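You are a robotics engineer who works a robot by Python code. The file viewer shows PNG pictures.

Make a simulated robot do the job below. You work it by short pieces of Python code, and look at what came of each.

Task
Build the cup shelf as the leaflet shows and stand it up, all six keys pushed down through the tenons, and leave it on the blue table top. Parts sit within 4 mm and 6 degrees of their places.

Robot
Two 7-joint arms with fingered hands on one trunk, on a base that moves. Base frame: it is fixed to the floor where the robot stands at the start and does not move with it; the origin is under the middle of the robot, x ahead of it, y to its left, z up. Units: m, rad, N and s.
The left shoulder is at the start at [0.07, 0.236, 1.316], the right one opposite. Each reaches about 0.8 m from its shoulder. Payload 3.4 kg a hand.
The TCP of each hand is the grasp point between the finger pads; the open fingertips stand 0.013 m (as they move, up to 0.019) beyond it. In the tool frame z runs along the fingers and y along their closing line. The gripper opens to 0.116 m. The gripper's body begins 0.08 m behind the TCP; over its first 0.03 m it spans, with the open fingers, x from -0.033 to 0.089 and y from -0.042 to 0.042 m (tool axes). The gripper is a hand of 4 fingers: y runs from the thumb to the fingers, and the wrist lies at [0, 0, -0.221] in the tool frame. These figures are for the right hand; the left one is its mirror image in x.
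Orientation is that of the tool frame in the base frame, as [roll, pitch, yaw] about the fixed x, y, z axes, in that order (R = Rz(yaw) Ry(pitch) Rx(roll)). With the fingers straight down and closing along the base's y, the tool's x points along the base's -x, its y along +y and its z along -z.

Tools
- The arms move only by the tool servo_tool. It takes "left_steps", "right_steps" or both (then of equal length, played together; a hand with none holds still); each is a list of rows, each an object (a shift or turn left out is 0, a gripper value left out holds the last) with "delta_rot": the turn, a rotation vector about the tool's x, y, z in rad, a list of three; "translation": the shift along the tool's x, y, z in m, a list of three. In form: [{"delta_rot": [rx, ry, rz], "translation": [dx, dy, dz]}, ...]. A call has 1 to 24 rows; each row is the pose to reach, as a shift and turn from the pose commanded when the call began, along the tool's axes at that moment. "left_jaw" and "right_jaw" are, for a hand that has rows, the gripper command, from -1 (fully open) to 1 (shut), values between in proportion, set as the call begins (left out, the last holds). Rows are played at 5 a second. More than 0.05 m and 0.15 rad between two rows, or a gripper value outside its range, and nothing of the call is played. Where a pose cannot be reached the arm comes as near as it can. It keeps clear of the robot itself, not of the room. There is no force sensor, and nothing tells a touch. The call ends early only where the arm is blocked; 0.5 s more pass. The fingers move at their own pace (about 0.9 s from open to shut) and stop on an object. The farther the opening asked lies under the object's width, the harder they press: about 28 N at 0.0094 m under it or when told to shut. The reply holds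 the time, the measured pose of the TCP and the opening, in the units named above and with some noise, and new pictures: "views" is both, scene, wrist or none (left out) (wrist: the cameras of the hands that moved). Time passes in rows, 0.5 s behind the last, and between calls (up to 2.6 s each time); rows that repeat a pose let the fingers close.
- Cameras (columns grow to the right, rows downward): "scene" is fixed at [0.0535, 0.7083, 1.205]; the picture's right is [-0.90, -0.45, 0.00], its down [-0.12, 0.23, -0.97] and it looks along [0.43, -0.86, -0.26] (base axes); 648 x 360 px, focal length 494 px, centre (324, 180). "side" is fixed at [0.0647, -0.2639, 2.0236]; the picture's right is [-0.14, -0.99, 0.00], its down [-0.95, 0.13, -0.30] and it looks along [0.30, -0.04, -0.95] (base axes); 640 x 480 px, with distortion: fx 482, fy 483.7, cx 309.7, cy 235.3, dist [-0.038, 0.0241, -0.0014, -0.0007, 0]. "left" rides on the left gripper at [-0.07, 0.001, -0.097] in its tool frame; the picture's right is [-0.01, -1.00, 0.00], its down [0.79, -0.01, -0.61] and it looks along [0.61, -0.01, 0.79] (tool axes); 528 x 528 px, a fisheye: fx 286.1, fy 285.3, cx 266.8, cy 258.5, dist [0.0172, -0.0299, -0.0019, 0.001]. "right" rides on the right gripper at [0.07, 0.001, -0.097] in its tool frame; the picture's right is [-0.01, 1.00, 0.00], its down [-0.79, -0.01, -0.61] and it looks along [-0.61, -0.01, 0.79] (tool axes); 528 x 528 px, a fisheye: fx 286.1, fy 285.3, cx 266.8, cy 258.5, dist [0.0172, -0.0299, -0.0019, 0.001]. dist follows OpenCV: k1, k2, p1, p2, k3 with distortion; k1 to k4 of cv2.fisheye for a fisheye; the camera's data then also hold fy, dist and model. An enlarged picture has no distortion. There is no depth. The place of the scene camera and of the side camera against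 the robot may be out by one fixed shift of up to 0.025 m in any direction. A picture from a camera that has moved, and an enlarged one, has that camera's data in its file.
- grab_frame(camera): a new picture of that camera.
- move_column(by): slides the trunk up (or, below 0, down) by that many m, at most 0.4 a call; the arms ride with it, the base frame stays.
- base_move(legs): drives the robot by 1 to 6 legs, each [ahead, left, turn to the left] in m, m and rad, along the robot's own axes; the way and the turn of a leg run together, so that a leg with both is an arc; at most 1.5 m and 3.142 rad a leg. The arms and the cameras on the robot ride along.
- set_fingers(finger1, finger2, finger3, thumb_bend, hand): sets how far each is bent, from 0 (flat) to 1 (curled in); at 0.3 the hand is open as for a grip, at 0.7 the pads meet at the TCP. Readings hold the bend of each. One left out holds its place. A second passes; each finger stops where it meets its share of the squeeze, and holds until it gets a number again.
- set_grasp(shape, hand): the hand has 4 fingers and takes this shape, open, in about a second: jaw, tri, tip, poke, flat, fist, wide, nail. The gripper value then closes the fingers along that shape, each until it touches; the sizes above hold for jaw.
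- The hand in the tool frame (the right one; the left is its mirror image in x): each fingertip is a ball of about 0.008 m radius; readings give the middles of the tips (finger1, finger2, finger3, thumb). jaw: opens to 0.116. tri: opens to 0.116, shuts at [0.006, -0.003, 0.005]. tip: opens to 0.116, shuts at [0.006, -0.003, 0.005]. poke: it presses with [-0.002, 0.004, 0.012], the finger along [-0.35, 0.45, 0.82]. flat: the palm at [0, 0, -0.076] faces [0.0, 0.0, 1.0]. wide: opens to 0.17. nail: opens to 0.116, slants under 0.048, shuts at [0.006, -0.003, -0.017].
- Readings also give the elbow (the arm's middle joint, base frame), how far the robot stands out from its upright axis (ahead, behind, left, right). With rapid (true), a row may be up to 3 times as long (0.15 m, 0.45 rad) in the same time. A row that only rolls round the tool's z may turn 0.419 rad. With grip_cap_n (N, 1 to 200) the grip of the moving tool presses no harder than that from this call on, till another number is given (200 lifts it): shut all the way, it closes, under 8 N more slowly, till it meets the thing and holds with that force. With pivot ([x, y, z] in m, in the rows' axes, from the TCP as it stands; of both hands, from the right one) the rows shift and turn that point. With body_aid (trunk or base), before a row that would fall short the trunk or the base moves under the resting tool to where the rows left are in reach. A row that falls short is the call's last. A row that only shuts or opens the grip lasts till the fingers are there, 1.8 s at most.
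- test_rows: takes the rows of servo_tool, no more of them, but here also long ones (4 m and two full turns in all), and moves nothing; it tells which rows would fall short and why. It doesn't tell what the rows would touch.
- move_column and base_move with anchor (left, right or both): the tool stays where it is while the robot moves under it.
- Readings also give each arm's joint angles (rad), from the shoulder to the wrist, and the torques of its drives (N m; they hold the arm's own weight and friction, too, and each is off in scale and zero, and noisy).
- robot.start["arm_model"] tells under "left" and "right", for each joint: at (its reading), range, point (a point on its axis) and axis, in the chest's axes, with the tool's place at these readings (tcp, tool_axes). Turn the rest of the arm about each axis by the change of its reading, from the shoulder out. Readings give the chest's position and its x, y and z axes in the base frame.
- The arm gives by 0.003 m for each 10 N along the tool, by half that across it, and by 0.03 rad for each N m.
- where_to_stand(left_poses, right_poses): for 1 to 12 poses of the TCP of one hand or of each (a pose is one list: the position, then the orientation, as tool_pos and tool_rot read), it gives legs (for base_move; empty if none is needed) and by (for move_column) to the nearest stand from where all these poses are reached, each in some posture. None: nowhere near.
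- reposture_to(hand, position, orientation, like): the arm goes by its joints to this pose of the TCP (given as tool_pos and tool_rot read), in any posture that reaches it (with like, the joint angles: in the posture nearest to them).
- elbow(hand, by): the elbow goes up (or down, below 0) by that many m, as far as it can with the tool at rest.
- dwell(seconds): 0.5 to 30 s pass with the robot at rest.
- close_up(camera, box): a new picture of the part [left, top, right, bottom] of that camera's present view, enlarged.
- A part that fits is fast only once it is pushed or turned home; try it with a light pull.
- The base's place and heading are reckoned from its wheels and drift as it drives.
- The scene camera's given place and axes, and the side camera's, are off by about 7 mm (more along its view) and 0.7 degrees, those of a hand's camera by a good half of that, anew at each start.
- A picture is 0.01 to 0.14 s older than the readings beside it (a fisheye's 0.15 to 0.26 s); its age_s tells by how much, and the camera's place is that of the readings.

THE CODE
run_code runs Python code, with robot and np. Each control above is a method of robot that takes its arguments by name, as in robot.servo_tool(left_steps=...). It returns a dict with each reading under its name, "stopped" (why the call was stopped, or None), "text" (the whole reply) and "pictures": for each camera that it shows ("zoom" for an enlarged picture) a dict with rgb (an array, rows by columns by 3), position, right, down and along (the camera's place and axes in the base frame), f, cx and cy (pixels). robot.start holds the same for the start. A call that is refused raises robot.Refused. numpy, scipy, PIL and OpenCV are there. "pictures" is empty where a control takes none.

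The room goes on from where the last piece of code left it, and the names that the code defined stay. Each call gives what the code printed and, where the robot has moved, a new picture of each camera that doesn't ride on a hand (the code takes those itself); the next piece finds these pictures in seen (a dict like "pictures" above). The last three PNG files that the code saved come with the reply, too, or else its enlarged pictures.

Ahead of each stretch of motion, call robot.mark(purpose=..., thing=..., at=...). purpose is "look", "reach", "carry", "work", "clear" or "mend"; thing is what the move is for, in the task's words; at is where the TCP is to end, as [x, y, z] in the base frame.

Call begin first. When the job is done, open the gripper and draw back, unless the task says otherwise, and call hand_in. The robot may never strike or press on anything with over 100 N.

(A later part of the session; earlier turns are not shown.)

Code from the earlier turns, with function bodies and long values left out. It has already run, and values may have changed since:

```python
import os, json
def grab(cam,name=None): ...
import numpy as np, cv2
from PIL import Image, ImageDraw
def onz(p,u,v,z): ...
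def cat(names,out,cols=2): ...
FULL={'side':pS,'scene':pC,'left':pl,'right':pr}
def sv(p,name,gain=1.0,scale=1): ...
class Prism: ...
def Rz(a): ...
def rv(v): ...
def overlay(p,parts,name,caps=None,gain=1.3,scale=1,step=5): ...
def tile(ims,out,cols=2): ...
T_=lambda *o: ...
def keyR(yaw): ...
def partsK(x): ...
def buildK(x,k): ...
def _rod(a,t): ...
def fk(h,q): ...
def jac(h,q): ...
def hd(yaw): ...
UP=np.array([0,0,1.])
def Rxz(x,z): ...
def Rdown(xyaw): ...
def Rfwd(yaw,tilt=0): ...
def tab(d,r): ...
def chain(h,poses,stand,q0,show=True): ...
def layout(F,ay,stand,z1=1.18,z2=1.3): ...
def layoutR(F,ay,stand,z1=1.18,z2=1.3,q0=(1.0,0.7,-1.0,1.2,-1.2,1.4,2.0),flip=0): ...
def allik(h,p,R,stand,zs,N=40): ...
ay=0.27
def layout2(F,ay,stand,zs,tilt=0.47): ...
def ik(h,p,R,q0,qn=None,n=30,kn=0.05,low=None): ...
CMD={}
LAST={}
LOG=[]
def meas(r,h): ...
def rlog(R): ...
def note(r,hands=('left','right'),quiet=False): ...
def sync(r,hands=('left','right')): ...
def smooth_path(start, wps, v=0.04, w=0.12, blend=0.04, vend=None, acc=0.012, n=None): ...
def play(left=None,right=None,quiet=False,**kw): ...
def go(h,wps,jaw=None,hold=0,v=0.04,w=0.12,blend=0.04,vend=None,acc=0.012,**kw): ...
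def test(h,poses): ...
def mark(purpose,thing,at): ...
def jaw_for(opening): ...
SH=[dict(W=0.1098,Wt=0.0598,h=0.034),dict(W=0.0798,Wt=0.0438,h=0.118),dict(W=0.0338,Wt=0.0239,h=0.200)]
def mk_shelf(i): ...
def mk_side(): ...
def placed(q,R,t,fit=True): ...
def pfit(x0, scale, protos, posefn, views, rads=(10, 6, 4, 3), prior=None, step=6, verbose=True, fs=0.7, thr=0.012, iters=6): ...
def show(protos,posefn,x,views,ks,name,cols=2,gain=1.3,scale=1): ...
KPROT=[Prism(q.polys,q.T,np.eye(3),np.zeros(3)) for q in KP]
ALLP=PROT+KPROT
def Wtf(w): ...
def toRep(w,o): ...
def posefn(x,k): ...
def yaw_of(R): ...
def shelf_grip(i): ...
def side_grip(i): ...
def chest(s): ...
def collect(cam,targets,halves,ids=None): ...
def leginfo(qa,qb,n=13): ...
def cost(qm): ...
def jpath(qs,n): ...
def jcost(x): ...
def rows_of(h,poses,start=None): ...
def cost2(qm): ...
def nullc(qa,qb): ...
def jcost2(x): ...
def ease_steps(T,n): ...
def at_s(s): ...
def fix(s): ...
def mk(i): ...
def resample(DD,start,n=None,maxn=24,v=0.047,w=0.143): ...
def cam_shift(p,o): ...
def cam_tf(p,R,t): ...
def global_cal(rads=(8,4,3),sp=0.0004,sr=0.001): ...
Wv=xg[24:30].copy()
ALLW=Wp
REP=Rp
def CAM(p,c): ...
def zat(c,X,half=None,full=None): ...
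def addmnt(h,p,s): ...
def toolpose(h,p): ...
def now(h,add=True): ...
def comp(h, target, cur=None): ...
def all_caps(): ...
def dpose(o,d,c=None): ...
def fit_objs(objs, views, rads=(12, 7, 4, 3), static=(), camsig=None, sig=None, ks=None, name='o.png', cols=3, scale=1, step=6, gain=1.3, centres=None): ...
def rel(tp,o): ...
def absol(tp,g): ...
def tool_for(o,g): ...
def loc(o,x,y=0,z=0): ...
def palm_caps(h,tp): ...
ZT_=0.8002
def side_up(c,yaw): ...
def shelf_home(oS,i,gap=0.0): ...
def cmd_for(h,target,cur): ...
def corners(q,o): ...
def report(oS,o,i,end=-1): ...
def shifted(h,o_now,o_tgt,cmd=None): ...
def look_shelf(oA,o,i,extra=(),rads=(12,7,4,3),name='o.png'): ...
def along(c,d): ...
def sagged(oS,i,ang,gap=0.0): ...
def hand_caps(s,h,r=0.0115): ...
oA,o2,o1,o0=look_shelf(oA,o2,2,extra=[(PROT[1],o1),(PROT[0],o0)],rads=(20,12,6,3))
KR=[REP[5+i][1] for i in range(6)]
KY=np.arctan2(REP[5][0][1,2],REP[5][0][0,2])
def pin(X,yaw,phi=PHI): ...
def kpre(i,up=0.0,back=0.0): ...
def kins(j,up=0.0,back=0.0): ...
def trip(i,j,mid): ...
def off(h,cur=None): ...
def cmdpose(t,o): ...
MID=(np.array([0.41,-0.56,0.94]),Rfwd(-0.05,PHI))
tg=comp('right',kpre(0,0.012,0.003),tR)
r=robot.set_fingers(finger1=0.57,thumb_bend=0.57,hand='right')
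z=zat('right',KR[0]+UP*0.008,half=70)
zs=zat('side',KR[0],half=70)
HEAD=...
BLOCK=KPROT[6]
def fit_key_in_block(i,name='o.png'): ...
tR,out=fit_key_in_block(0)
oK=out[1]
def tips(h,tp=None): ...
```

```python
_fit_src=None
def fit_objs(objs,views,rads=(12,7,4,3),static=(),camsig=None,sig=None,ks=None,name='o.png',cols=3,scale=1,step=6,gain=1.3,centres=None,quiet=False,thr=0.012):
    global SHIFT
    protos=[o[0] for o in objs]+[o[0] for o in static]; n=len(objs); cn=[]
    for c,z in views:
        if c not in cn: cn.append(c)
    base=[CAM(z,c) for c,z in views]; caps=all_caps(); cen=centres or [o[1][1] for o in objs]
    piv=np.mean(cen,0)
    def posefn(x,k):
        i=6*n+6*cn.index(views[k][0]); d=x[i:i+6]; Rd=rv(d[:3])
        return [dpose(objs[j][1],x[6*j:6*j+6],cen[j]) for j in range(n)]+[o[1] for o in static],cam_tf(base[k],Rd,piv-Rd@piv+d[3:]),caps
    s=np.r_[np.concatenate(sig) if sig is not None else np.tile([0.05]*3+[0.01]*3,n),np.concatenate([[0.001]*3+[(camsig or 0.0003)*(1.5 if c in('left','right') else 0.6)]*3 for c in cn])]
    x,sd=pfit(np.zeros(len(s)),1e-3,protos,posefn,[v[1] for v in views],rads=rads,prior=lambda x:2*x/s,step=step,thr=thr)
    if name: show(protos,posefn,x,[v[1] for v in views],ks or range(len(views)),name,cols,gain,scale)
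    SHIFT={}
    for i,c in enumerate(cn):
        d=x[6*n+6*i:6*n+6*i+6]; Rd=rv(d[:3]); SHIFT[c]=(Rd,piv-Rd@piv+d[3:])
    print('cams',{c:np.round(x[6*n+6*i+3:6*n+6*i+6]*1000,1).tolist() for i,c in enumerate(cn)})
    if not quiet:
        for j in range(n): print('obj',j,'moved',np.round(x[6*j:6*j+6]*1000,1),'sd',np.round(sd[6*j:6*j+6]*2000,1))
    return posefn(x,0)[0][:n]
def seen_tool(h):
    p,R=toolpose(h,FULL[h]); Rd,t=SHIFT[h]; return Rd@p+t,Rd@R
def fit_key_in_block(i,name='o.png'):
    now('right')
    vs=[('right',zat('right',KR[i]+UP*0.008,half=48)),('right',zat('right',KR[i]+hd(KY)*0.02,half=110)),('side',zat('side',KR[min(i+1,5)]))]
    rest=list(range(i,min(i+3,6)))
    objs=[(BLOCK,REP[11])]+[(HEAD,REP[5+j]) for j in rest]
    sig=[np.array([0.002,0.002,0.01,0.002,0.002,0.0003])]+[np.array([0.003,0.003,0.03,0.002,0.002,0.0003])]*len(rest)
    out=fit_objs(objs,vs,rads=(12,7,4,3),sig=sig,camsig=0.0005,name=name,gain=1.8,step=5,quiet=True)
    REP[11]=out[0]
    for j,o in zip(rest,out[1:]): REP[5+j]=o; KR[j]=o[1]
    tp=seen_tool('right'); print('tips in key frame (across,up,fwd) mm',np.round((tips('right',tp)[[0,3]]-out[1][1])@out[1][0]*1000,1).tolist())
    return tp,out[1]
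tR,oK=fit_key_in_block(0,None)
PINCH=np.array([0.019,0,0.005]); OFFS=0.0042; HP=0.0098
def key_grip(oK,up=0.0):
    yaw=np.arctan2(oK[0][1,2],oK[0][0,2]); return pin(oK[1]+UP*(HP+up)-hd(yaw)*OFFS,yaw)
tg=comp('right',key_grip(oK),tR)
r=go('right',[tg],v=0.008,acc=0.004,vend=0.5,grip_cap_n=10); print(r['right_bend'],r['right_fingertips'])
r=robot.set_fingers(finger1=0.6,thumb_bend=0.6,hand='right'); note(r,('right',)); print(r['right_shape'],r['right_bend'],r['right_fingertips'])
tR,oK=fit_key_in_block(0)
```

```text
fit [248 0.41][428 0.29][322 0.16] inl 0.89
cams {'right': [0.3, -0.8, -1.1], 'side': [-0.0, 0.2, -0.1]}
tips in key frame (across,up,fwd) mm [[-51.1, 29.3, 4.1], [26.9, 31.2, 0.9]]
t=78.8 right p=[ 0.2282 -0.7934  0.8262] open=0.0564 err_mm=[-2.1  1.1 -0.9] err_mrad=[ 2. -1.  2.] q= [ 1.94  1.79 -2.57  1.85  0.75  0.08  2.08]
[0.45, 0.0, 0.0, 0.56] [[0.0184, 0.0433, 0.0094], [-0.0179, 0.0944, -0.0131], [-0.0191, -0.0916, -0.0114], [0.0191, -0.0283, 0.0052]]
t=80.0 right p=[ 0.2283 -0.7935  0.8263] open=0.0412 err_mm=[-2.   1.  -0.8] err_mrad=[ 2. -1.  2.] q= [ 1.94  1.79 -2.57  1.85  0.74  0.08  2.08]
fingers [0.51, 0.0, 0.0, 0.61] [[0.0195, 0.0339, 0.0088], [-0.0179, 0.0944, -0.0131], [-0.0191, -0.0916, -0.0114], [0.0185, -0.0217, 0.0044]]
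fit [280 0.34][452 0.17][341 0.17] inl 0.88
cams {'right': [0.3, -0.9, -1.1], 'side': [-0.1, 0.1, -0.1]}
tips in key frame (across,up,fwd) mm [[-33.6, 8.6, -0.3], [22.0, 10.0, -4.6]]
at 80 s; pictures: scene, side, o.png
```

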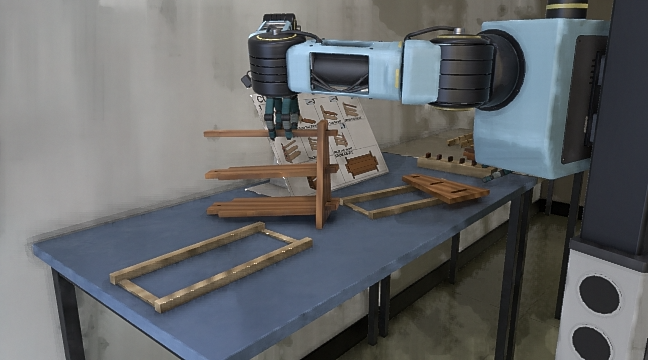

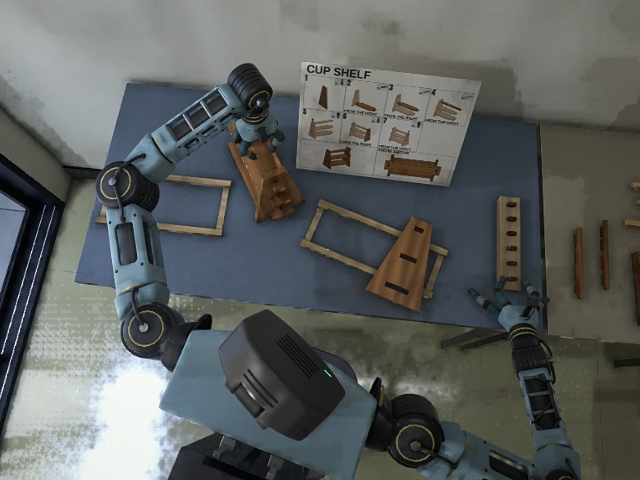

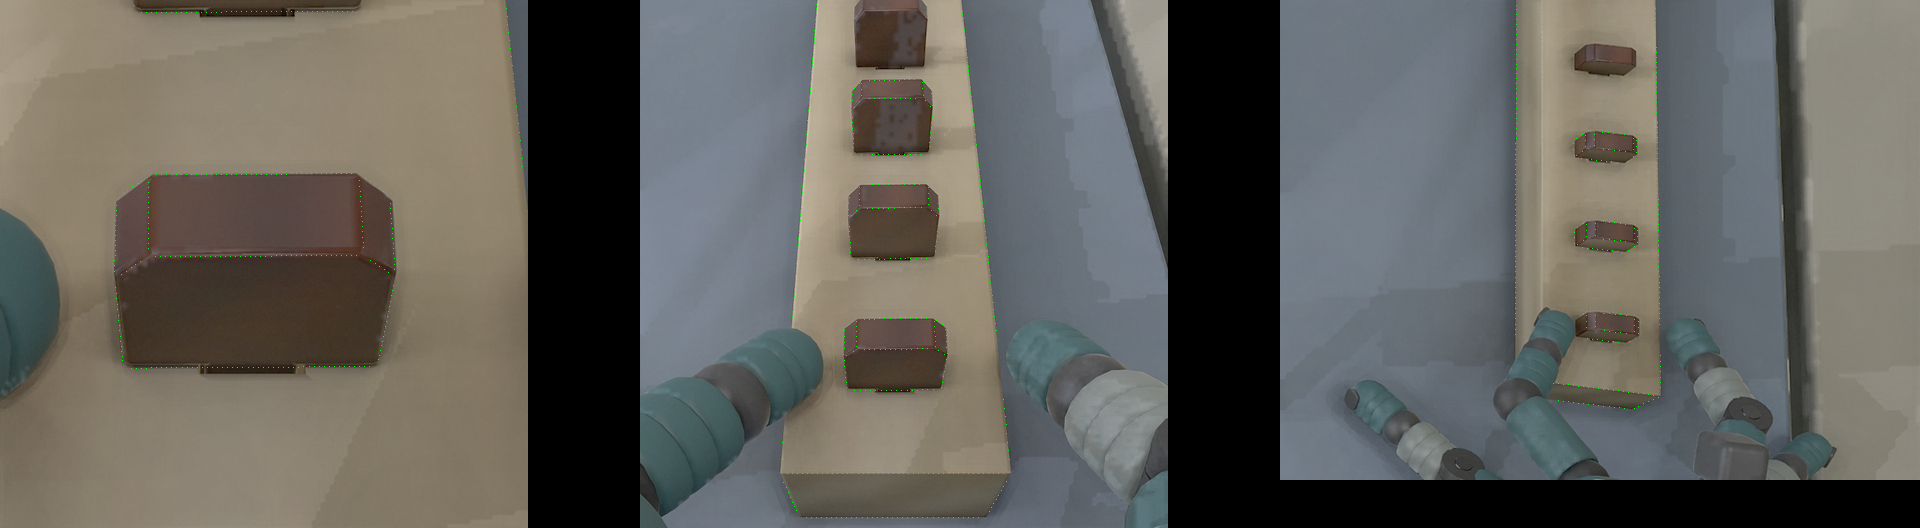

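```python
def kins(j,up=0.0,back=0.0,oS=None):
    oS=oS or oA
    return pin(loc(oS,SH[j]['h']+0.006+HP+up,0,0.007+0.004+OFFS+back),ay)
c=CMD['right']; oR=off('right',tR)
def carry_path(j,c,oR):
    return smooth_path(c,[(c[0]+UP*0.06,c[1]),(MID[0]+UP*(SH[j]['h']-0.1)*0.5,MID[1]),cmdpose(kins(j,0.032,0.07),oR),cmdpose(kins(j,0.028,0.012),oR)],v=0.046,w=0.11,blend=[0.025,0.12,0.04],vend=0.5,acc=0.014)
ps=carry_path(2,c,oR); print(len(ps)); test('right',ps)
r=robot.set_fingers(finger1=0.6,hand='right'); note(r,('right',)); print(r['right_shape'],r['right_bend'],r['right_fingertips']); print(r['text'][:300])
```

```text
19
every row is in reach
right fingertips at the last pose, as now bent (base frame): [[0.517, -0.288, 1.043], [0.496, -0.356, 1.021], [0.448, -0.177, 1.02], [0.499, -0.235, 1.045]]
t=81.4 right p=[ 0.2283 -0.7935  0.8263] open=0.0359 err_mm=[-2.   1.  -0.8] err_mrad=[ 2. -1.  2.] q= [ 1.94  1.79 -2.57  1.85  0.74  0.08  2.08]
fingers [0.55, 0.0, 0.0, 0.61] [[0.0198, 0.0288, 0.007], [-0.0179, 0.0944, -0.0131], [-0.0191, -0.0916, -0.0114], [0.0185, -0.0217, 0.0044]]
time: 81.4
left_tool_pos: [0.6194, -0.2288, 0.9989]
left_tool_rot: [3.118, -0.018, -2.864]
left_opening: 0.0282
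left_shape: jaw
left_bend: [0.6, 0.6, 0.61, 0.61]
left_fingertips: [[-0.0193, 0.0217, 0.0045], [0.0197, 0.0223, 0.0038], [0.0193, -0.0206, 0.0042], [-0.0179, -0.0213, 0.0041]]
left_joint a
at 81 s; pictures: scene, side
```

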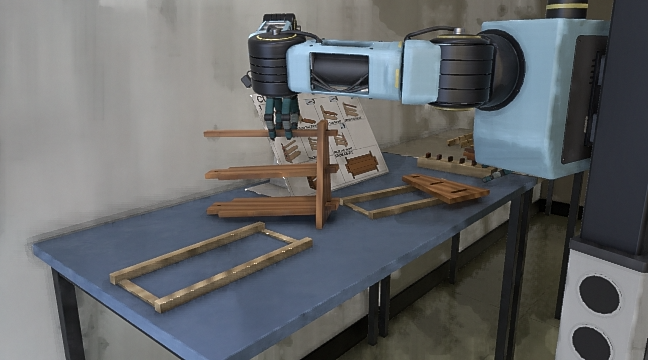

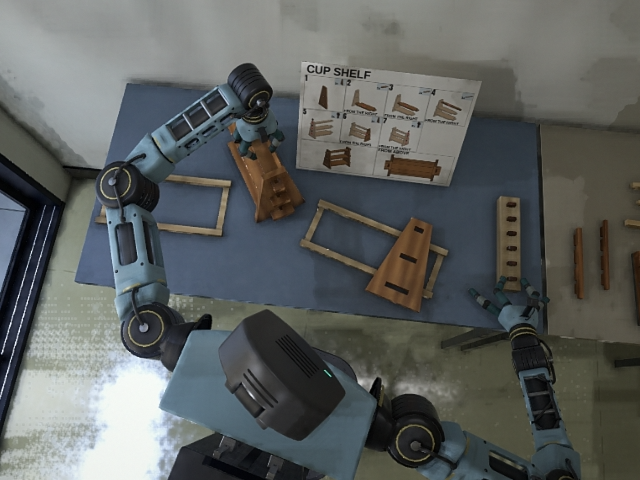

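```python
r=robot.set_fingers(finger1=0.7,thumb_bend=0.7,hand='right'); note(r,('right',)); print(r['right_shape'],r['right_bend'],r['right_fingertips'])
tR,oK=fit_key_in_block(0)
```

```text
t=82.8 right p=[ 0.2283 -0.7934  0.8265] open=0.0188 err_mm=[-2.   1.1 -0.6] err_mrad=[ 0. -1.  4.] q= [ 1.94  1.79 -2.58  1.85  0.74  0.08  2.08]
fingers [0.57, 0.0, 0.0, 0.71] [[0.0194, 0.0267, 0.0082], [-0.0179, 0.0944, -0.0131], [-0.0191, -0.0916, -0.0114], [0.0176, -0.0078, 0.0034]]
fit [145 0.76][388 0.25][312 0.28] inl 0.9
cams {'right': [0.1, -1.0, -1.1], 'side': [0.1, 0.4, -0.2]}
tips in key frame (across,up,fwd) mm [[-25.6, 8.8, -1.5], [9.2, 9.7, -4.3]]
at 83 s; pictures: scene, side, o.png
```

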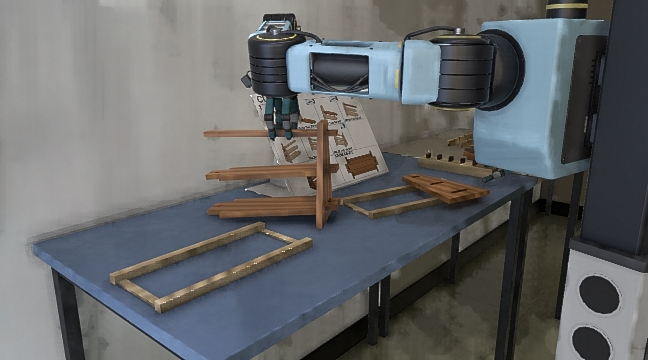

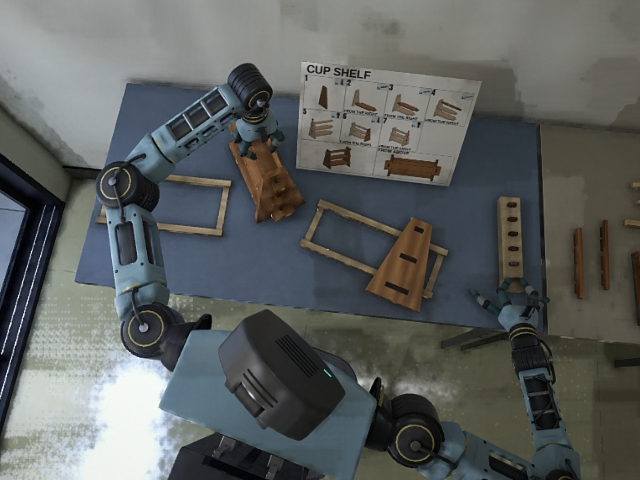

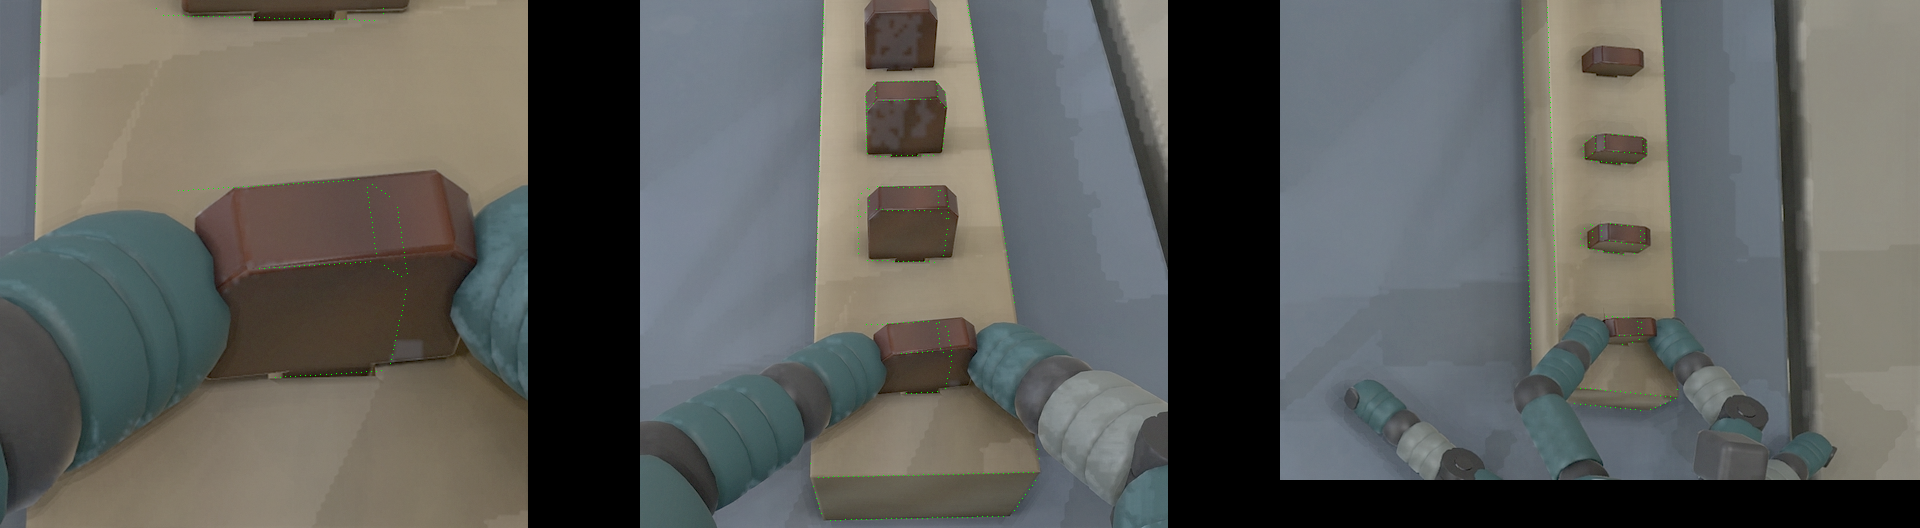

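```python
piv=KR[5].copy(); 
def rot_about(o,piv,ang,sh=np.zeros(3)): R=Rz(ang); return R@o[0],R@(o[1]-piv)+piv+sh
KSAVE=[REP[5+j] for j in range(7)]
BL0=toRep(Wv,ALLW[11]); 
for j in range(7):
    o=toRep(Wv,ALLW[5+j]); REP[5+j]=rot_about(o,piv-hd(KY)*0.03,0.056)
    if j<6: KR[j]=REP[5+j][1]
def fit_key_in_block(i,name='o.png',rads=(12,7,4,3),ksig=0.003):
    now('right')
    vs=[('right',zat('right',KR[i]+UP*0.008,half=48)),('right',zat('right',KR[i]+hd(KY)*0.02,half=110)),('side',zat('side',KR[min(i+1,5)]))]
    rest=list(range(i,min(i+3,6)))
    objs=[(BLOCK,REP[11])]+[(HEAD,REP[5+j]) for j in rest]
    sig=[np.array([0.002,0.002,0.02,0.003,0.003,0.0003])]+[np.array([ksig,ksig,0.04,0.003,0.003,0.0003])]+[np.array([0.003,0.003,0.03,0.003,0.003,0.0003])]*(len(rest)-1)
    old=REP[11]
    out=fit_objs(objs,vs,rads=rads,sig=sig,camsig=0.0005,name=name,gain=1.8,step=5,quiet=True)
    REP[11]=out[0]
    for j in range(i,6):
        if j in rest: REP[5+j]=out[1+j-i]
        else: Rd=out[0][0]@old[0].T; REP[5+j]=(Rd@REP[5+j][0],Rd@(REP[5+j][1]-old[1])+out[0][1])
        KR[j]=REP[5+j][1]
    tp=seen_tool('right'); print('tips in key frame (across,up,fwd) mm',np.round((tips('right',tp)[[0,3]]-out[1][1])@out[1][0]*1000,1).tolist())
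    print('block shift',np.round((REP[11][1]-BL0[1])*1000,1),'turn deg',np.round(np.degrees(rlog(REP[11][0]@BL0[0].T)[2]),1))
    return tp,out[1]
tR,oK=fit_key_in_block(0,rads=(22,12,7,4,3),ksig=0.03)
print(rlog(oK[0]@keyR(KY).T))
```

```text
fit [182 0.27][424 0.26][320 0.29] inl 0.93
cams {'right': [0.0, -1.2, -1.2], 'side': [0.0, 0.2, -0.1]}
tips in key frame (across,up,fwd) mm [[-19.3, 8.6, -2.4], [15.5, 10.3, -4.4]]
block shift [-1.6 -4.5 -0. ] turn deg 1.8
[-0.0268 -0.0139  0.0991]
at 83 s; pictures: o.png
```

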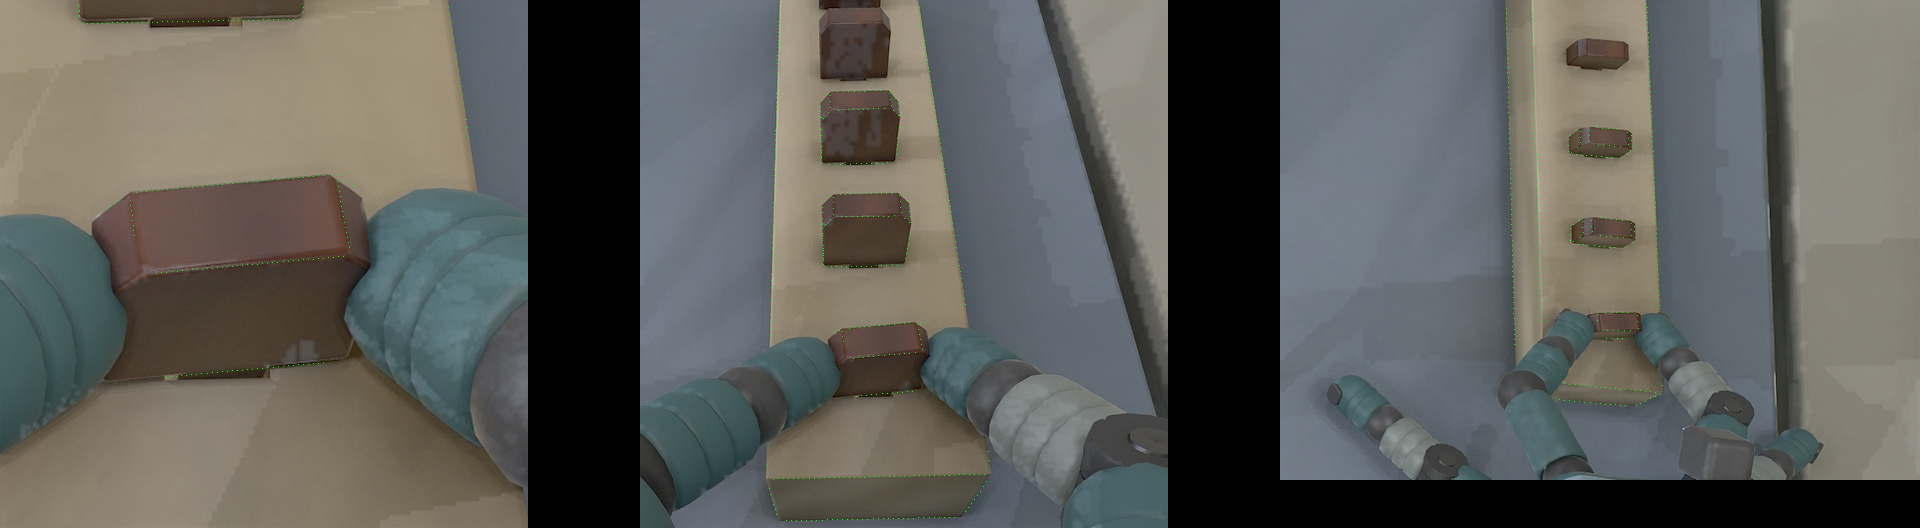

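```python
GK=rel(tR,oK); c=CMD['right']
mark('carry','first key',c[0]+UP*0.04)
r=go('right',[(c[0]+UP*0.04,c[1])],v=0.01,acc=0.004,vend=0.6,hold=1); print(r['right_bend'],r['right_fingertips'])
tR=now('right'); oK=absol(tR,GK)
z=zat('right',oK[1],half=48); FULL['side']=grab('side'); zs=zat('side',oK[1]); FULL['scene']=grab('scene'); zc=zat('scene',oK[1])
sv(z,'a.png',1.8); sv(zs,'b.png',1.5); sv(zc,'c.png',1.5); cat(['a.png','b.png','c.png'],'o.png',3)
for n in 'abc': os.remove(n+'.png')
```

```text
t=84.8 right p=[ 0.2283 -0.7947  0.8663] open=0.0188 err_mm=[-2.  -0.2 -0.8] err_mrad=[2. 0. 3.] q= [ 1.44  1.8  -2.03  1.94  0.67  0.05  2.25]
[0.56, 0.0, 0.0, 0.73] [[0.0195, 0.0275, 0.0081], [-0.0179, 0.0944, -0.0131], [-0.0191, -0.0916, -0.0114], [0.0185, -0.0055, 0.0036]]
at 85 s; pictures: scene, side, o.png
```

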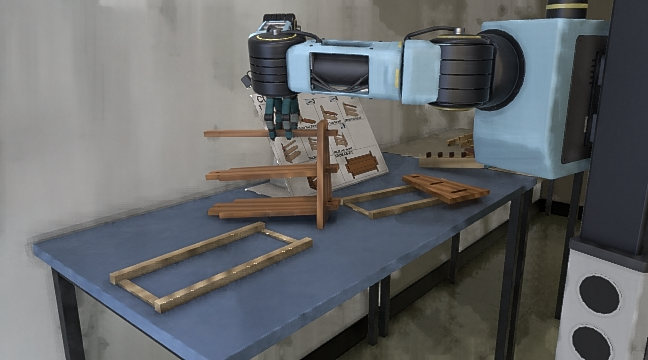

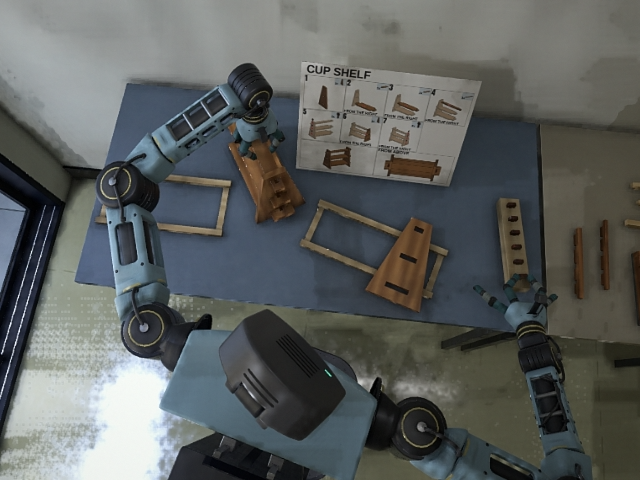

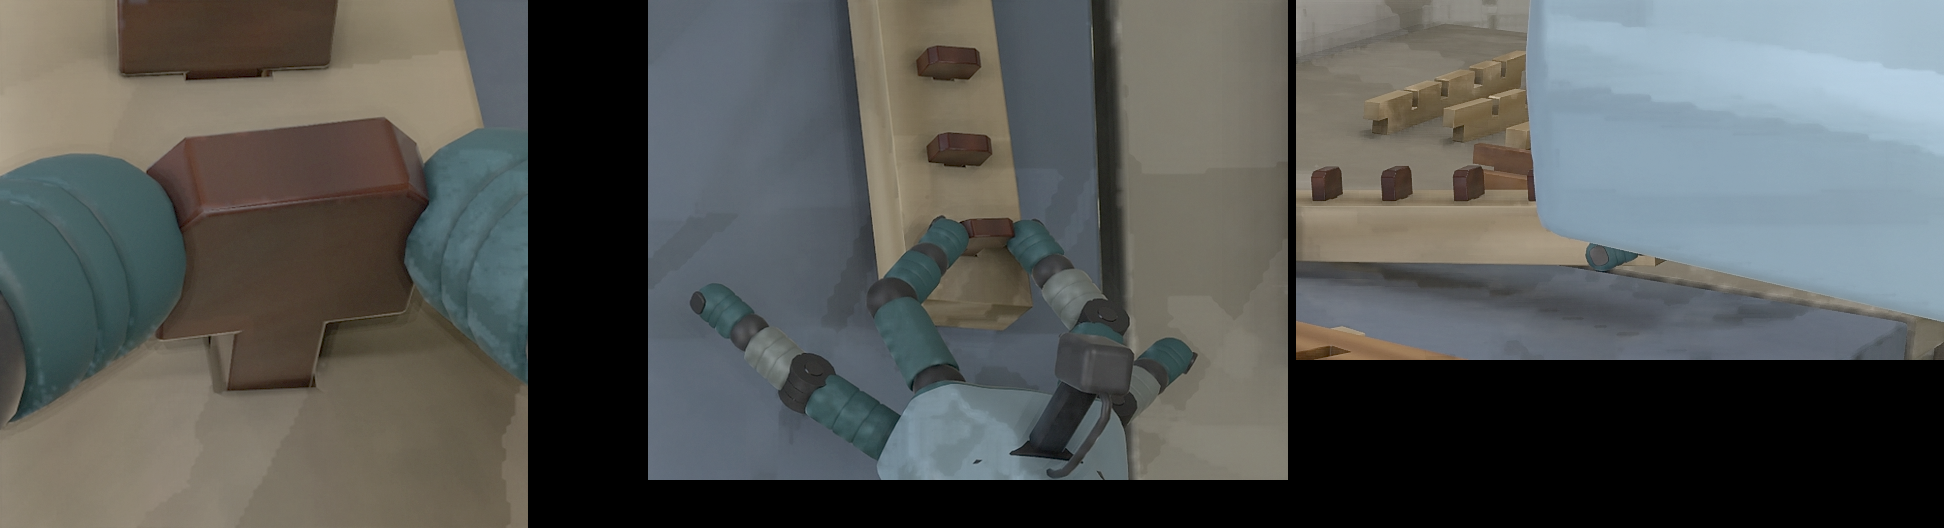

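```python
def blk_guess(pitch,dyaw,sh):
    R0,t0=REP[11]; piv=t0+R0@np.array([0.125,0,-0.015]); Rd=Rz(dyaw)@rv(R0[:,1]*pitch)
    return lambda o:(Rd@o[0],Rd@(o[1]-piv)+piv+sh)
f=blk_guess(0.142,0.02,np.zeros(3))
KEYP=Prism([np.array([[-0.0109,0],[-0.004,0],[-0.004,-0.0205],[-0.003,-0.022],[0.003,-0.022],[0.004,-0.0205],[0.004,0],[0.0109,0],[0.0109,0.013],[0.0082,0.0158],[-0.0082,0.0158],[-0.0109,0.013]])],0.0077,np.eye(3),np.zeros(3))
vs=[('right',FULL['right']),('side',zat('side',KR[2],half=80)),('scene',zat('scene',KR[3])),('right',zat('right',oK[1]+hd(KY)*0.02,half=110))]
objs=[(BLOCK,f(REP[11]))]+[(HEAD,f(REP[5+j])) for j in range(1,6)]+[(KEYP,oK)]
tile([overlay(CAM(z,c),[placed(q,*o) for q,o in objs],None,gain=1.6) for c,z in vs],'o.png',2)
```

```text
at 85 s; pictures: o.png
```

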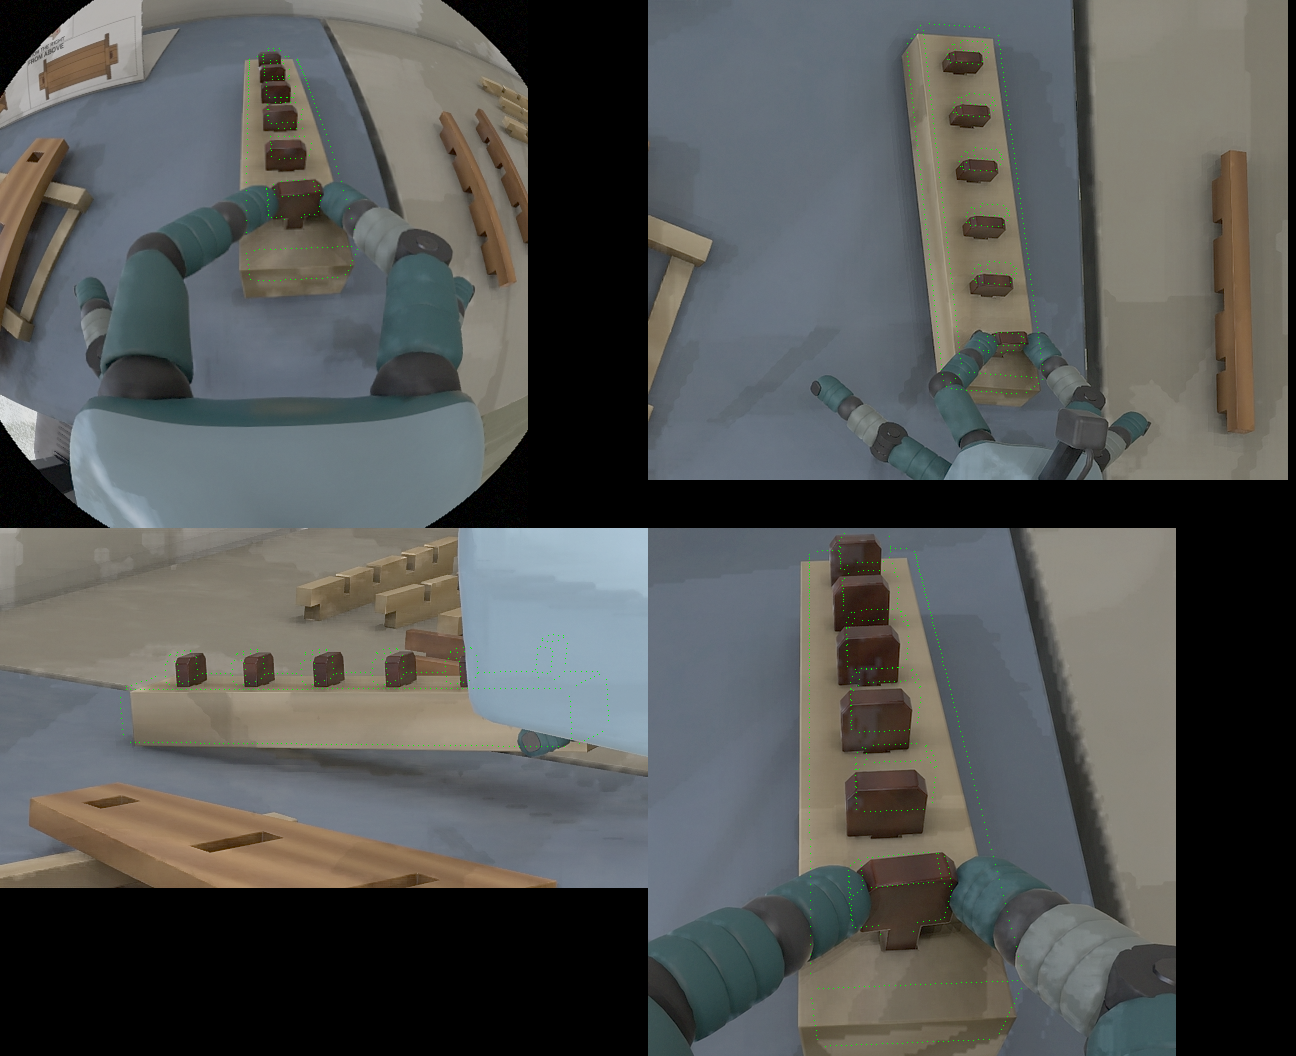

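```python
f=blk_guess(0.127,0.03,-hd(KY)*0.0055+hd(KY+np.pi/2)*0.003)
oKg=(oK[0],oK[1]+hd(KY-np.pi/2)*0.0035)
vs.append(('right',zat('right',oKg[1],half=48)))
objs=[(BLOCK,f(REP[11])),(KEYP,oKg)]+[(HEAD,f(REP[5+j])) for j in range(1,3)]
out=fit_objs(objs,vs,rads=(20,12,7,4,3),camsig=0.0005,gain=1.6,step=5,sig=[np.array([0.05]*3+[0.01]*3),np.array([0.15]*3+[0.01]*3)]+[np.array([0.03]*3+[0.01]*3)]*2)
oB_,oK=out[:2]; tR=seen_tool('right')
cs=corners(BLOCK,oB_); print('block bottom corners z',np.round((cs[4:,2]-ZT_)*1000,1),'yaw',yaw_of(oB_[0]))
print('key in block frame',np.round(oB_[0].T@(oK[1]-oB_[1])*1000,1),np.round(rlog(oB_[0].T@oK[0]@keyR(0).T),3),'key vs upright',np.round(Rz(KY).T@rlog(oK[0]@keyR(KY).T),3))
print('tips',np.round((tips('right',tR)[[0,3]]-oK[1])@oK[0]*1000,1))
```

```text
fit [187 0.48][299 0.15][233 0.45][382 0.21][186 0.18] inl 0.94
cams {'right': [0.3, -0.7, 0.3], 'side': [-0.1, 0.1, -0.0], 'scene': [0.1, -0.0, -0.0]}
obj 0 moved [ 1.9  9.6 -4.7 -2.2  1.5  1.6] sd [4.1 1.5 1.2 0.3 0.4 0.3]
obj 1 moved [107.6  91.1  94.6  -0.3   1.7  -0.2] sd [12.1  4.2 12.9  0.3  0.4  0.5]
obj 2 moved [-12.7   5.4 -19.1  -1.8   1.5   2. ] sd [ 8.2 12.6  7.7  0.3  0.4  0.4]
obj 3 moved [ -1.5  -7.5 -10.2  -1.7   1.5   1.9] sd [18.  19.7 18.2  0.4  0.4  0.4]
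block bottom corners z [34.9  0.3  0.3 34.9] yaw -0.22516973463127526
key in block frame [-100.3   -0.4   22.7] [ 0.059 -0.048  0.142] key vs upright [0.066 0.092 0.195]
tips [[-17.6  10.7  -3.9]
 [ 15.6   9.8  -2.4]]
at 85 s; pictures: o.png
```

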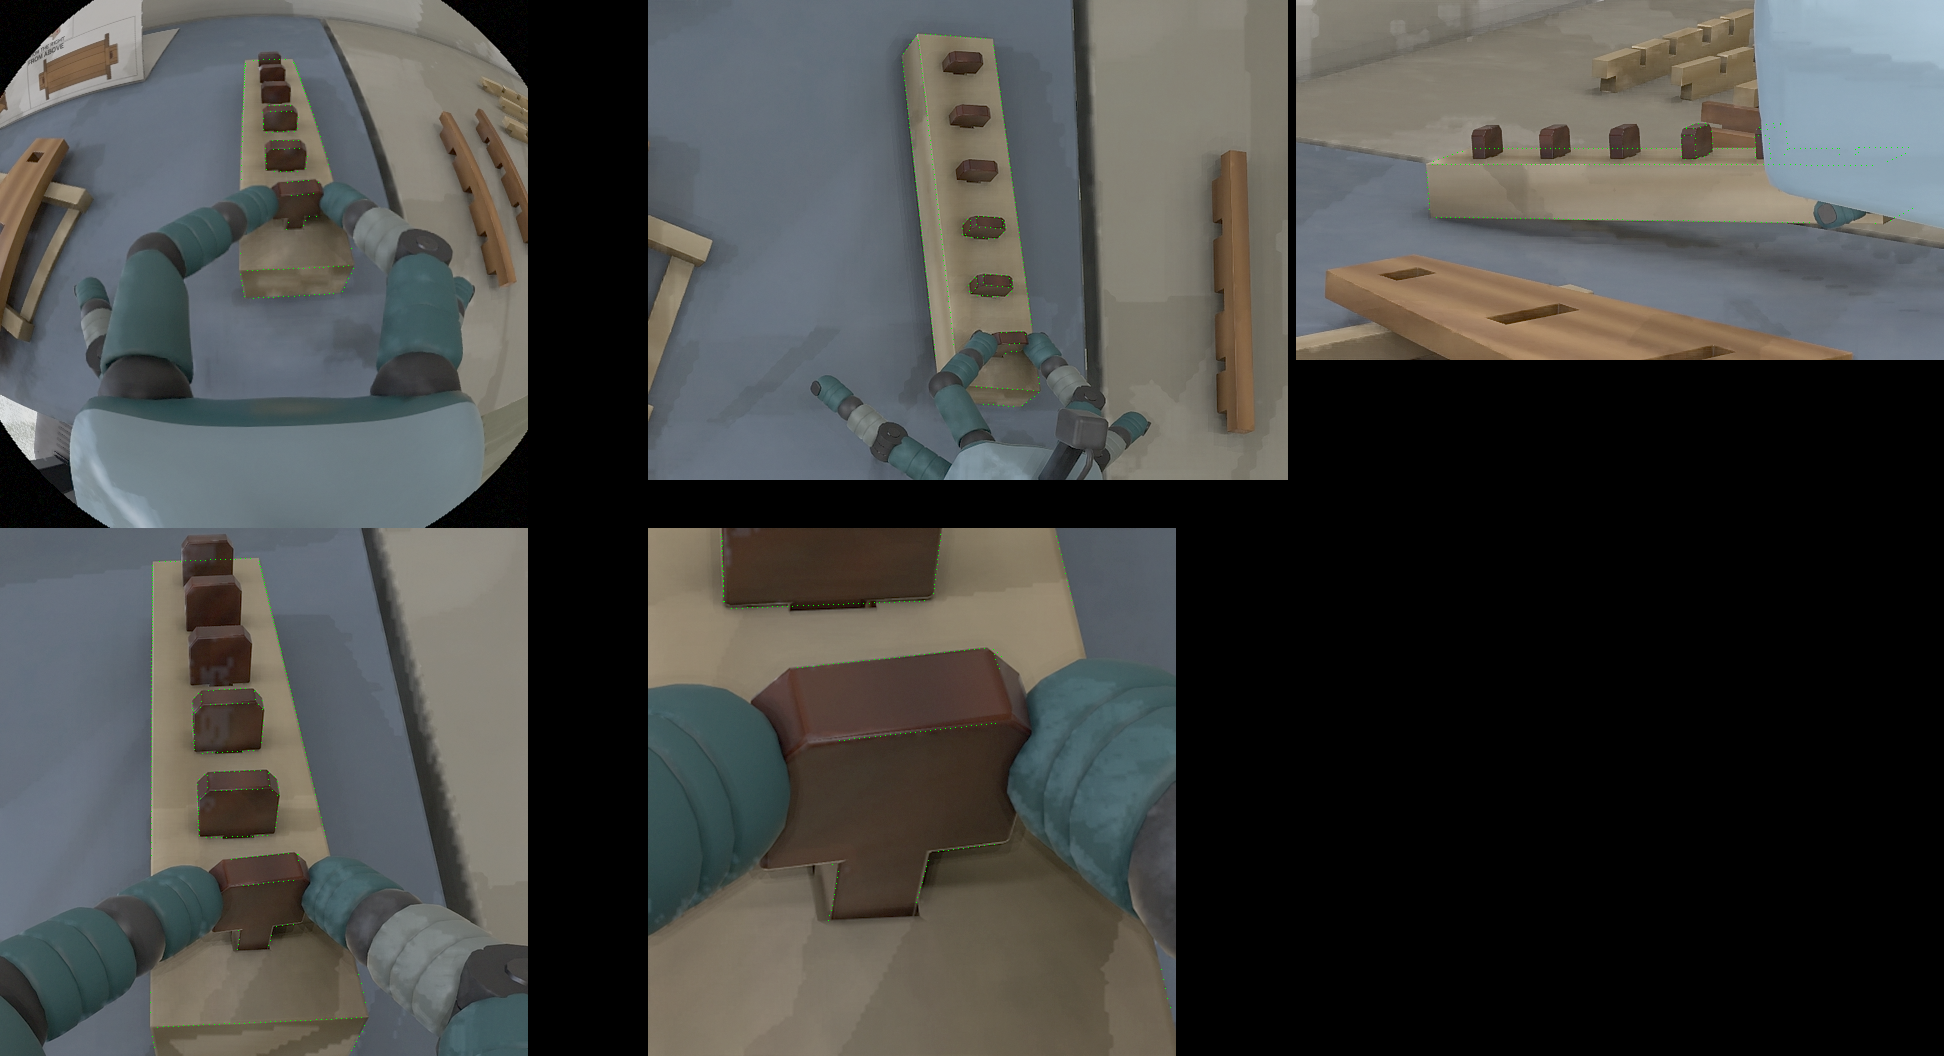

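```python
K0=toRep(Wv,ALLW[5])[1]; c=CMD['right']
Rd=Rz(-0.16); tgt=K0+UP*0.0035
tg=(Rd@(c[0]-oK[1])+tgt,Rd@c[1]); print(tg[0]-c[0])
ps=smooth_path(c,[tg],v=0.007,acc=0.003,w=0.04,vend=0.5); test('right',ps)
mark('mend','key block',tg[0])
r=play(right=ps); print(r['right_bend'],r['right_fingertips'])
tR=now('right'); FULL['side']=grab('side'); FULL['scene']=grab('scene')
z=zat('right',K0,half=60); zs=zat('side',K0+hd(KY)*0.08,half=80); zc=zat('scene',K0+hd(KY)*0.1)
tile([overlay(CAM(p,c_),[placed(BLOCK,*BL0)],None,gain=1.6) for c_,p in(('right',z),('side',zs),('scene',zc))],'o.png',3)
```

```text
[ 0.0063  0.0114 -0.0354]
every row is in reach
right fingertips at the last pose, as now bent (base frame): [[0.238, -0.814, 0.843], [0.176, -0.859, 0.821], [0.254, -0.691, 0.821], [0.247, -0.782, 0.846]]
t=88.5 right p=[ 0.2334 -0.7843  0.8383] open=0.0089 err_mm=[-3.2 -1.2  6.6] err_mrad=[ 5.  3. 31.] q= [ 1.98  1.85 -2.57  2.   -0.18 -0.17  3.03]
[0.64, 0.0, 0.0, 0.7] [[0.019, 0.0159, 0.0057], [-0.0179, 0.0944, -0.0131], [-0.0191, -0.0916, -0.0114], [0.0182, -0.0077, 0.0049]]
at 89 s; pictures: scene, side, o.png
```

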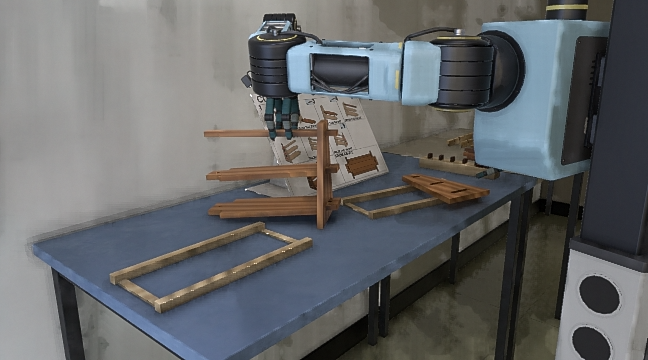

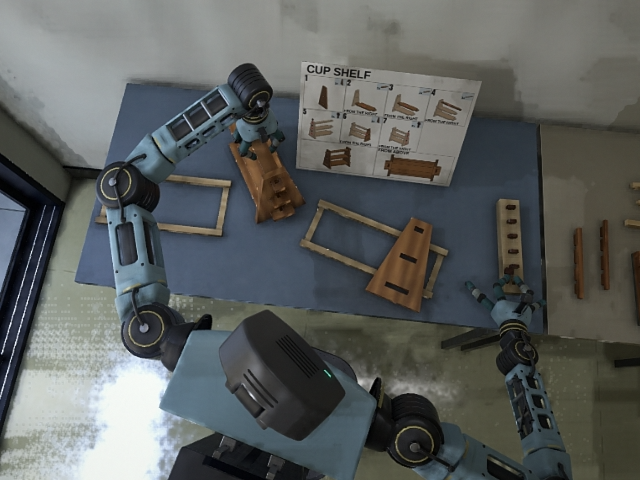

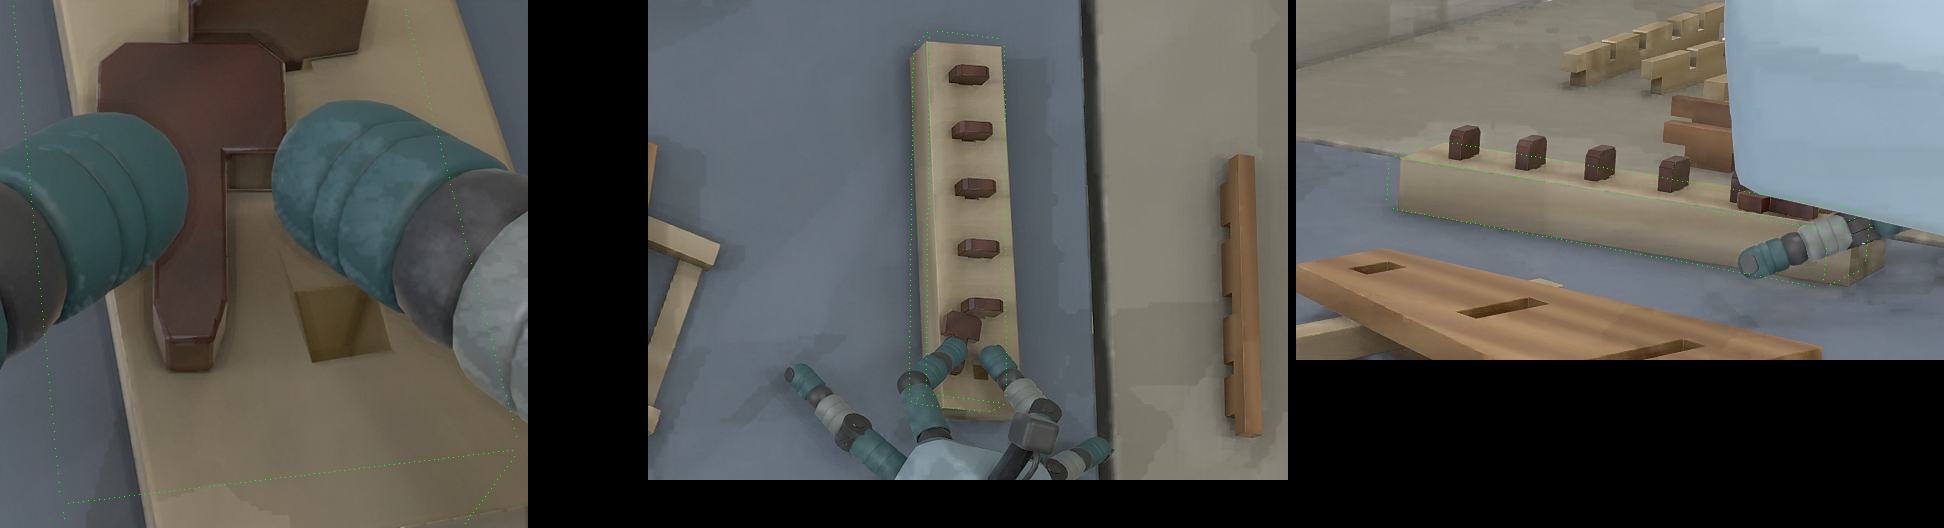

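```python
print(r['text'])
for s,c_ in LOG[-6:]: print(s['time'],s['right_tool_pos'],s['right_joint torques'])
print(tips('right',tR))
```

```text
time: 88.5
left_tool_pos: [0.6182, -0.2293, 0.999]
left_tool_rot: [3.118, -0.018, -2.864]
left_opening: 0.0282
left_shape: jaw
left_bend: [0.6, 0.6, 0.61, 0.61]
left_fingertips: [[-0.0193, 0.0217, 0.0045], [0.0197, 0.0223, 0.0038], [0.0193, -0.0206, 0.0042], [-0.0179, -0.0213, 0.0041]]
left_joint angles: [1.592, 0.724, -1.375, 1.37, -1.585, 1.801, -0.145]
left_joint torques: [14.57, -0.82, 6.99, 0.72, 0.2, -0.09, 0.06]
left_elbow: [0.4714, 0.0301, 1.1581]
right_tool_pos: [0.2334, -0.7843, 0.8383]
right_tool_rot: [-3.133, -1.047, -0.408]
right_opening: 0.0089
right_shape: fingers
right_bend: [0.64, 0.0, 0.0, 0.7]
right_fingertips: [[0.019, 0.0159, 0.0057], [-0.0179, 0.0944, -0.0131], [-0.0191, -0.0916, -0.0114], [0.0182, -0.0077, 0.0049]]
right_joint angles: [1.981, 1.852, -2.574, 1.995, -0.175, -0.173, 3.026]
right_joint torques: [3.15, -3.93, 5.2, 1.82, -0.07, 0.08, 0.02]
right_elbow: [-0.193, -0.6312, 1.1034]
right joints allow a turn about the tool's z of: [0.0, -6.283]
trunk travel left (down, up): [-0.656, 0.284]
robot x, y, heading: [0.0255, -0.1774, -0.508]
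stands out: [0.623, 0.263, 0.466, 0.568]
chest position: [0.0263, -0.1792, 1.1489]
chest axes: [[0.8764, -0.4817, -0.0026], [0.4817, 0.8764, 0.0003], [0.0021, -0.0015, 1.0]]
78.8 [0.2282, -0.7934, 0.8262] [2.93, -4.06, 5.33, 1.25, 0.12, 0.61, -0.01]
80.0 [0.2283, -0.7935, 0.8263] [3.44, -3.57, 5.27, 1.37, 0.06, 0.67, 0.04]
81.4 [0.2283, -0.7935, 0.8263] [3.39, -3.57, 5.16, 1.32, 0.06, 0.68, 0.03]
82.8 [0.2283, -0.7934, 0.8265] [3.82, -3.13, 5.03, 1.03, 0.13, 0.57, 0.01]
84.8 [0.2283, -0.7947, 0.8663] [3.62, 1.94, 6.21, 1.26, 0.0, 0.87, 0.04]
88.5 [0.2334, -0.7843, 0.8383] [3.15, -3.93, 5.2, 1.82, -0.07, 0.08, 0.02]
[[ 0.241  -0.8056  0.8514]
 [ 0.1784 -0.8642  0.8285]
 [ 0.2518 -0.6933  0.8275]
 [ 0.2492 -0.7835  0.8512]]
at 89 s; pictures: none, as the robot has not moved
```

```python
def keypoly(sl=0.026,tl=0.005,tw=0.0023,sw=0.004):
    return [np.array([[-0.0109,0],[-sw,0],[-sw,-sl+tl],[-tw,-sl],[tw,-sl],[sw,-sl+tl],[sw,0],[0.0109,0],[0.0109,0.013],[0.0082,0.0158],[-0.0082,0.0158],[-0.0109,0.013]])]
cz=CAM(z,'right')
A=onz(cz,192,44,0.838); B=onz(cz,190,340,0.838); print(A,B,np.linalg.norm(A-B))
u=(A-B)/np.linalg.norm(A-B); oF=(np.c_[np.cross(u,UP),u,UP],np.r_[(A-u*0.016)[:2],0.834])
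czs=CAM(zs,'side'); c1=onz(czs,279,42,0.83); c2=onz(czs,355,46,0.83); c3=onz(czs,296,409,0.83); c4=onz(czs,375,414,0.83)
cb=(c1+c2+c3+c4)/4; yb=np.arctan2(*(c1+c2-c3-c4)[1::-1]); oBk=(Rz(yb),np.r_[cb[:2],BL0[1][2]]); print(oBk[1]-BL0[1],yb-yaw_of(BL0[0]))
def keys_on(oBk): return [(keyR(yaw_of(oBk[0])),loc(oBk,0.04*(j-2.5),0,0.015)) for j in range(6)]
KEYP=Prism(keypoly(np.linalg.norm(A-B)-0.016),0.0077,np.eye(3),np.zeros(3))
vs=[('right',z),('side',zs),('scene',zc),('right',zat('right',oF[1]+u*0.02,half=110)),('side',zat('side',oF[1]))]
objs=[(BLOCK,oBk),(KEYP,oF)]+[(HEAD,o) for o in keys_on(oBk)[1:]]
out=fit_objs(objs,vs,rads=(14,8,4,3),camsig=0.0005,gain=1.6,step=5,sig=[np.array([0.002,0.002,0.03,0.005,0.005,0.0003]),np.array([0.005,0.005,0.1,0.005,0.005,0.0003])]+[np.array([0.003,0.003,0.05,0.005,0.005,0.0003])]*5)
oBk,oF=out[:2]
print('flat key in block frame',np.round(oBk[0].T@(oF[1]-oBk[1])*1000,1),'yaw',np.arctan2(*(oBk[0].T@oF[0][:,1])[1::-1]))
print('block shift',oBk[1]-BL0[1],np.degrees(yaw_of(oBk[0])-yaw_of(BL0[0])))
```

```text
[ 0.2737 -0.8024  0.838 ] [ 0.2378 -0.7863  0.838 ] 0.039283622803908284
[-0.0084 -0.0027  0.    ] 0.04858462070911054
fit [257 0.31][383 0.21][368 0.34][545 0.27][319 0.17] inl 0.94
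cams {'right': [0.1, -0.2, 0.1], 'side': [-0.1, -0.0, -0.0], 'scene': [0.1, 0.0, -0.1]}
obj 0 moved [-1.   1.6  1.5  0.4  0.8  0.1] sd [1.4 1.1 0.9 0.2 0.3 0.1]
obj 1 moved [-1.7 -1.8 -6.   0.6 -0.4 -0. ] sd [4.3 4.  3.5 0.2 0.3 0.2]
obj 2 moved [-0.  -0.1 -8.6  0.9  0.9  0. ] sd [ 2.9  2.9 11.5  0.3  0.3  0.2]
obj 3 moved [-0.1 -0.1  2.9 -0.   1.1  0. ] sd [ 3.   3.  17.9  0.3  0.3  0.2]
obj 4 moved [-0.  -0.1 18.4  1.1  0.9 -0. ] sd [ 3.   3.  18.8  0.3  0.3  0.2]
obj 5 moved [ 0.  -0.1 16.1  0.8  1.2 -0.1] sd [ 3.   3.  23.6  0.3  0.4  0.2]
obj 6 moved [ 0.1 -0.  12.3  0.4  1.4  0. ] sd [ 3.   3.  27.   0.3  0.5  0.2]
flat key in block frame [-80.1  14.   18.6] yaw -0.19565167016474336
block shift [-0.008  -0.0019  0.0001] 2.8686066452708507
at 89 s; pictures: o.png
```

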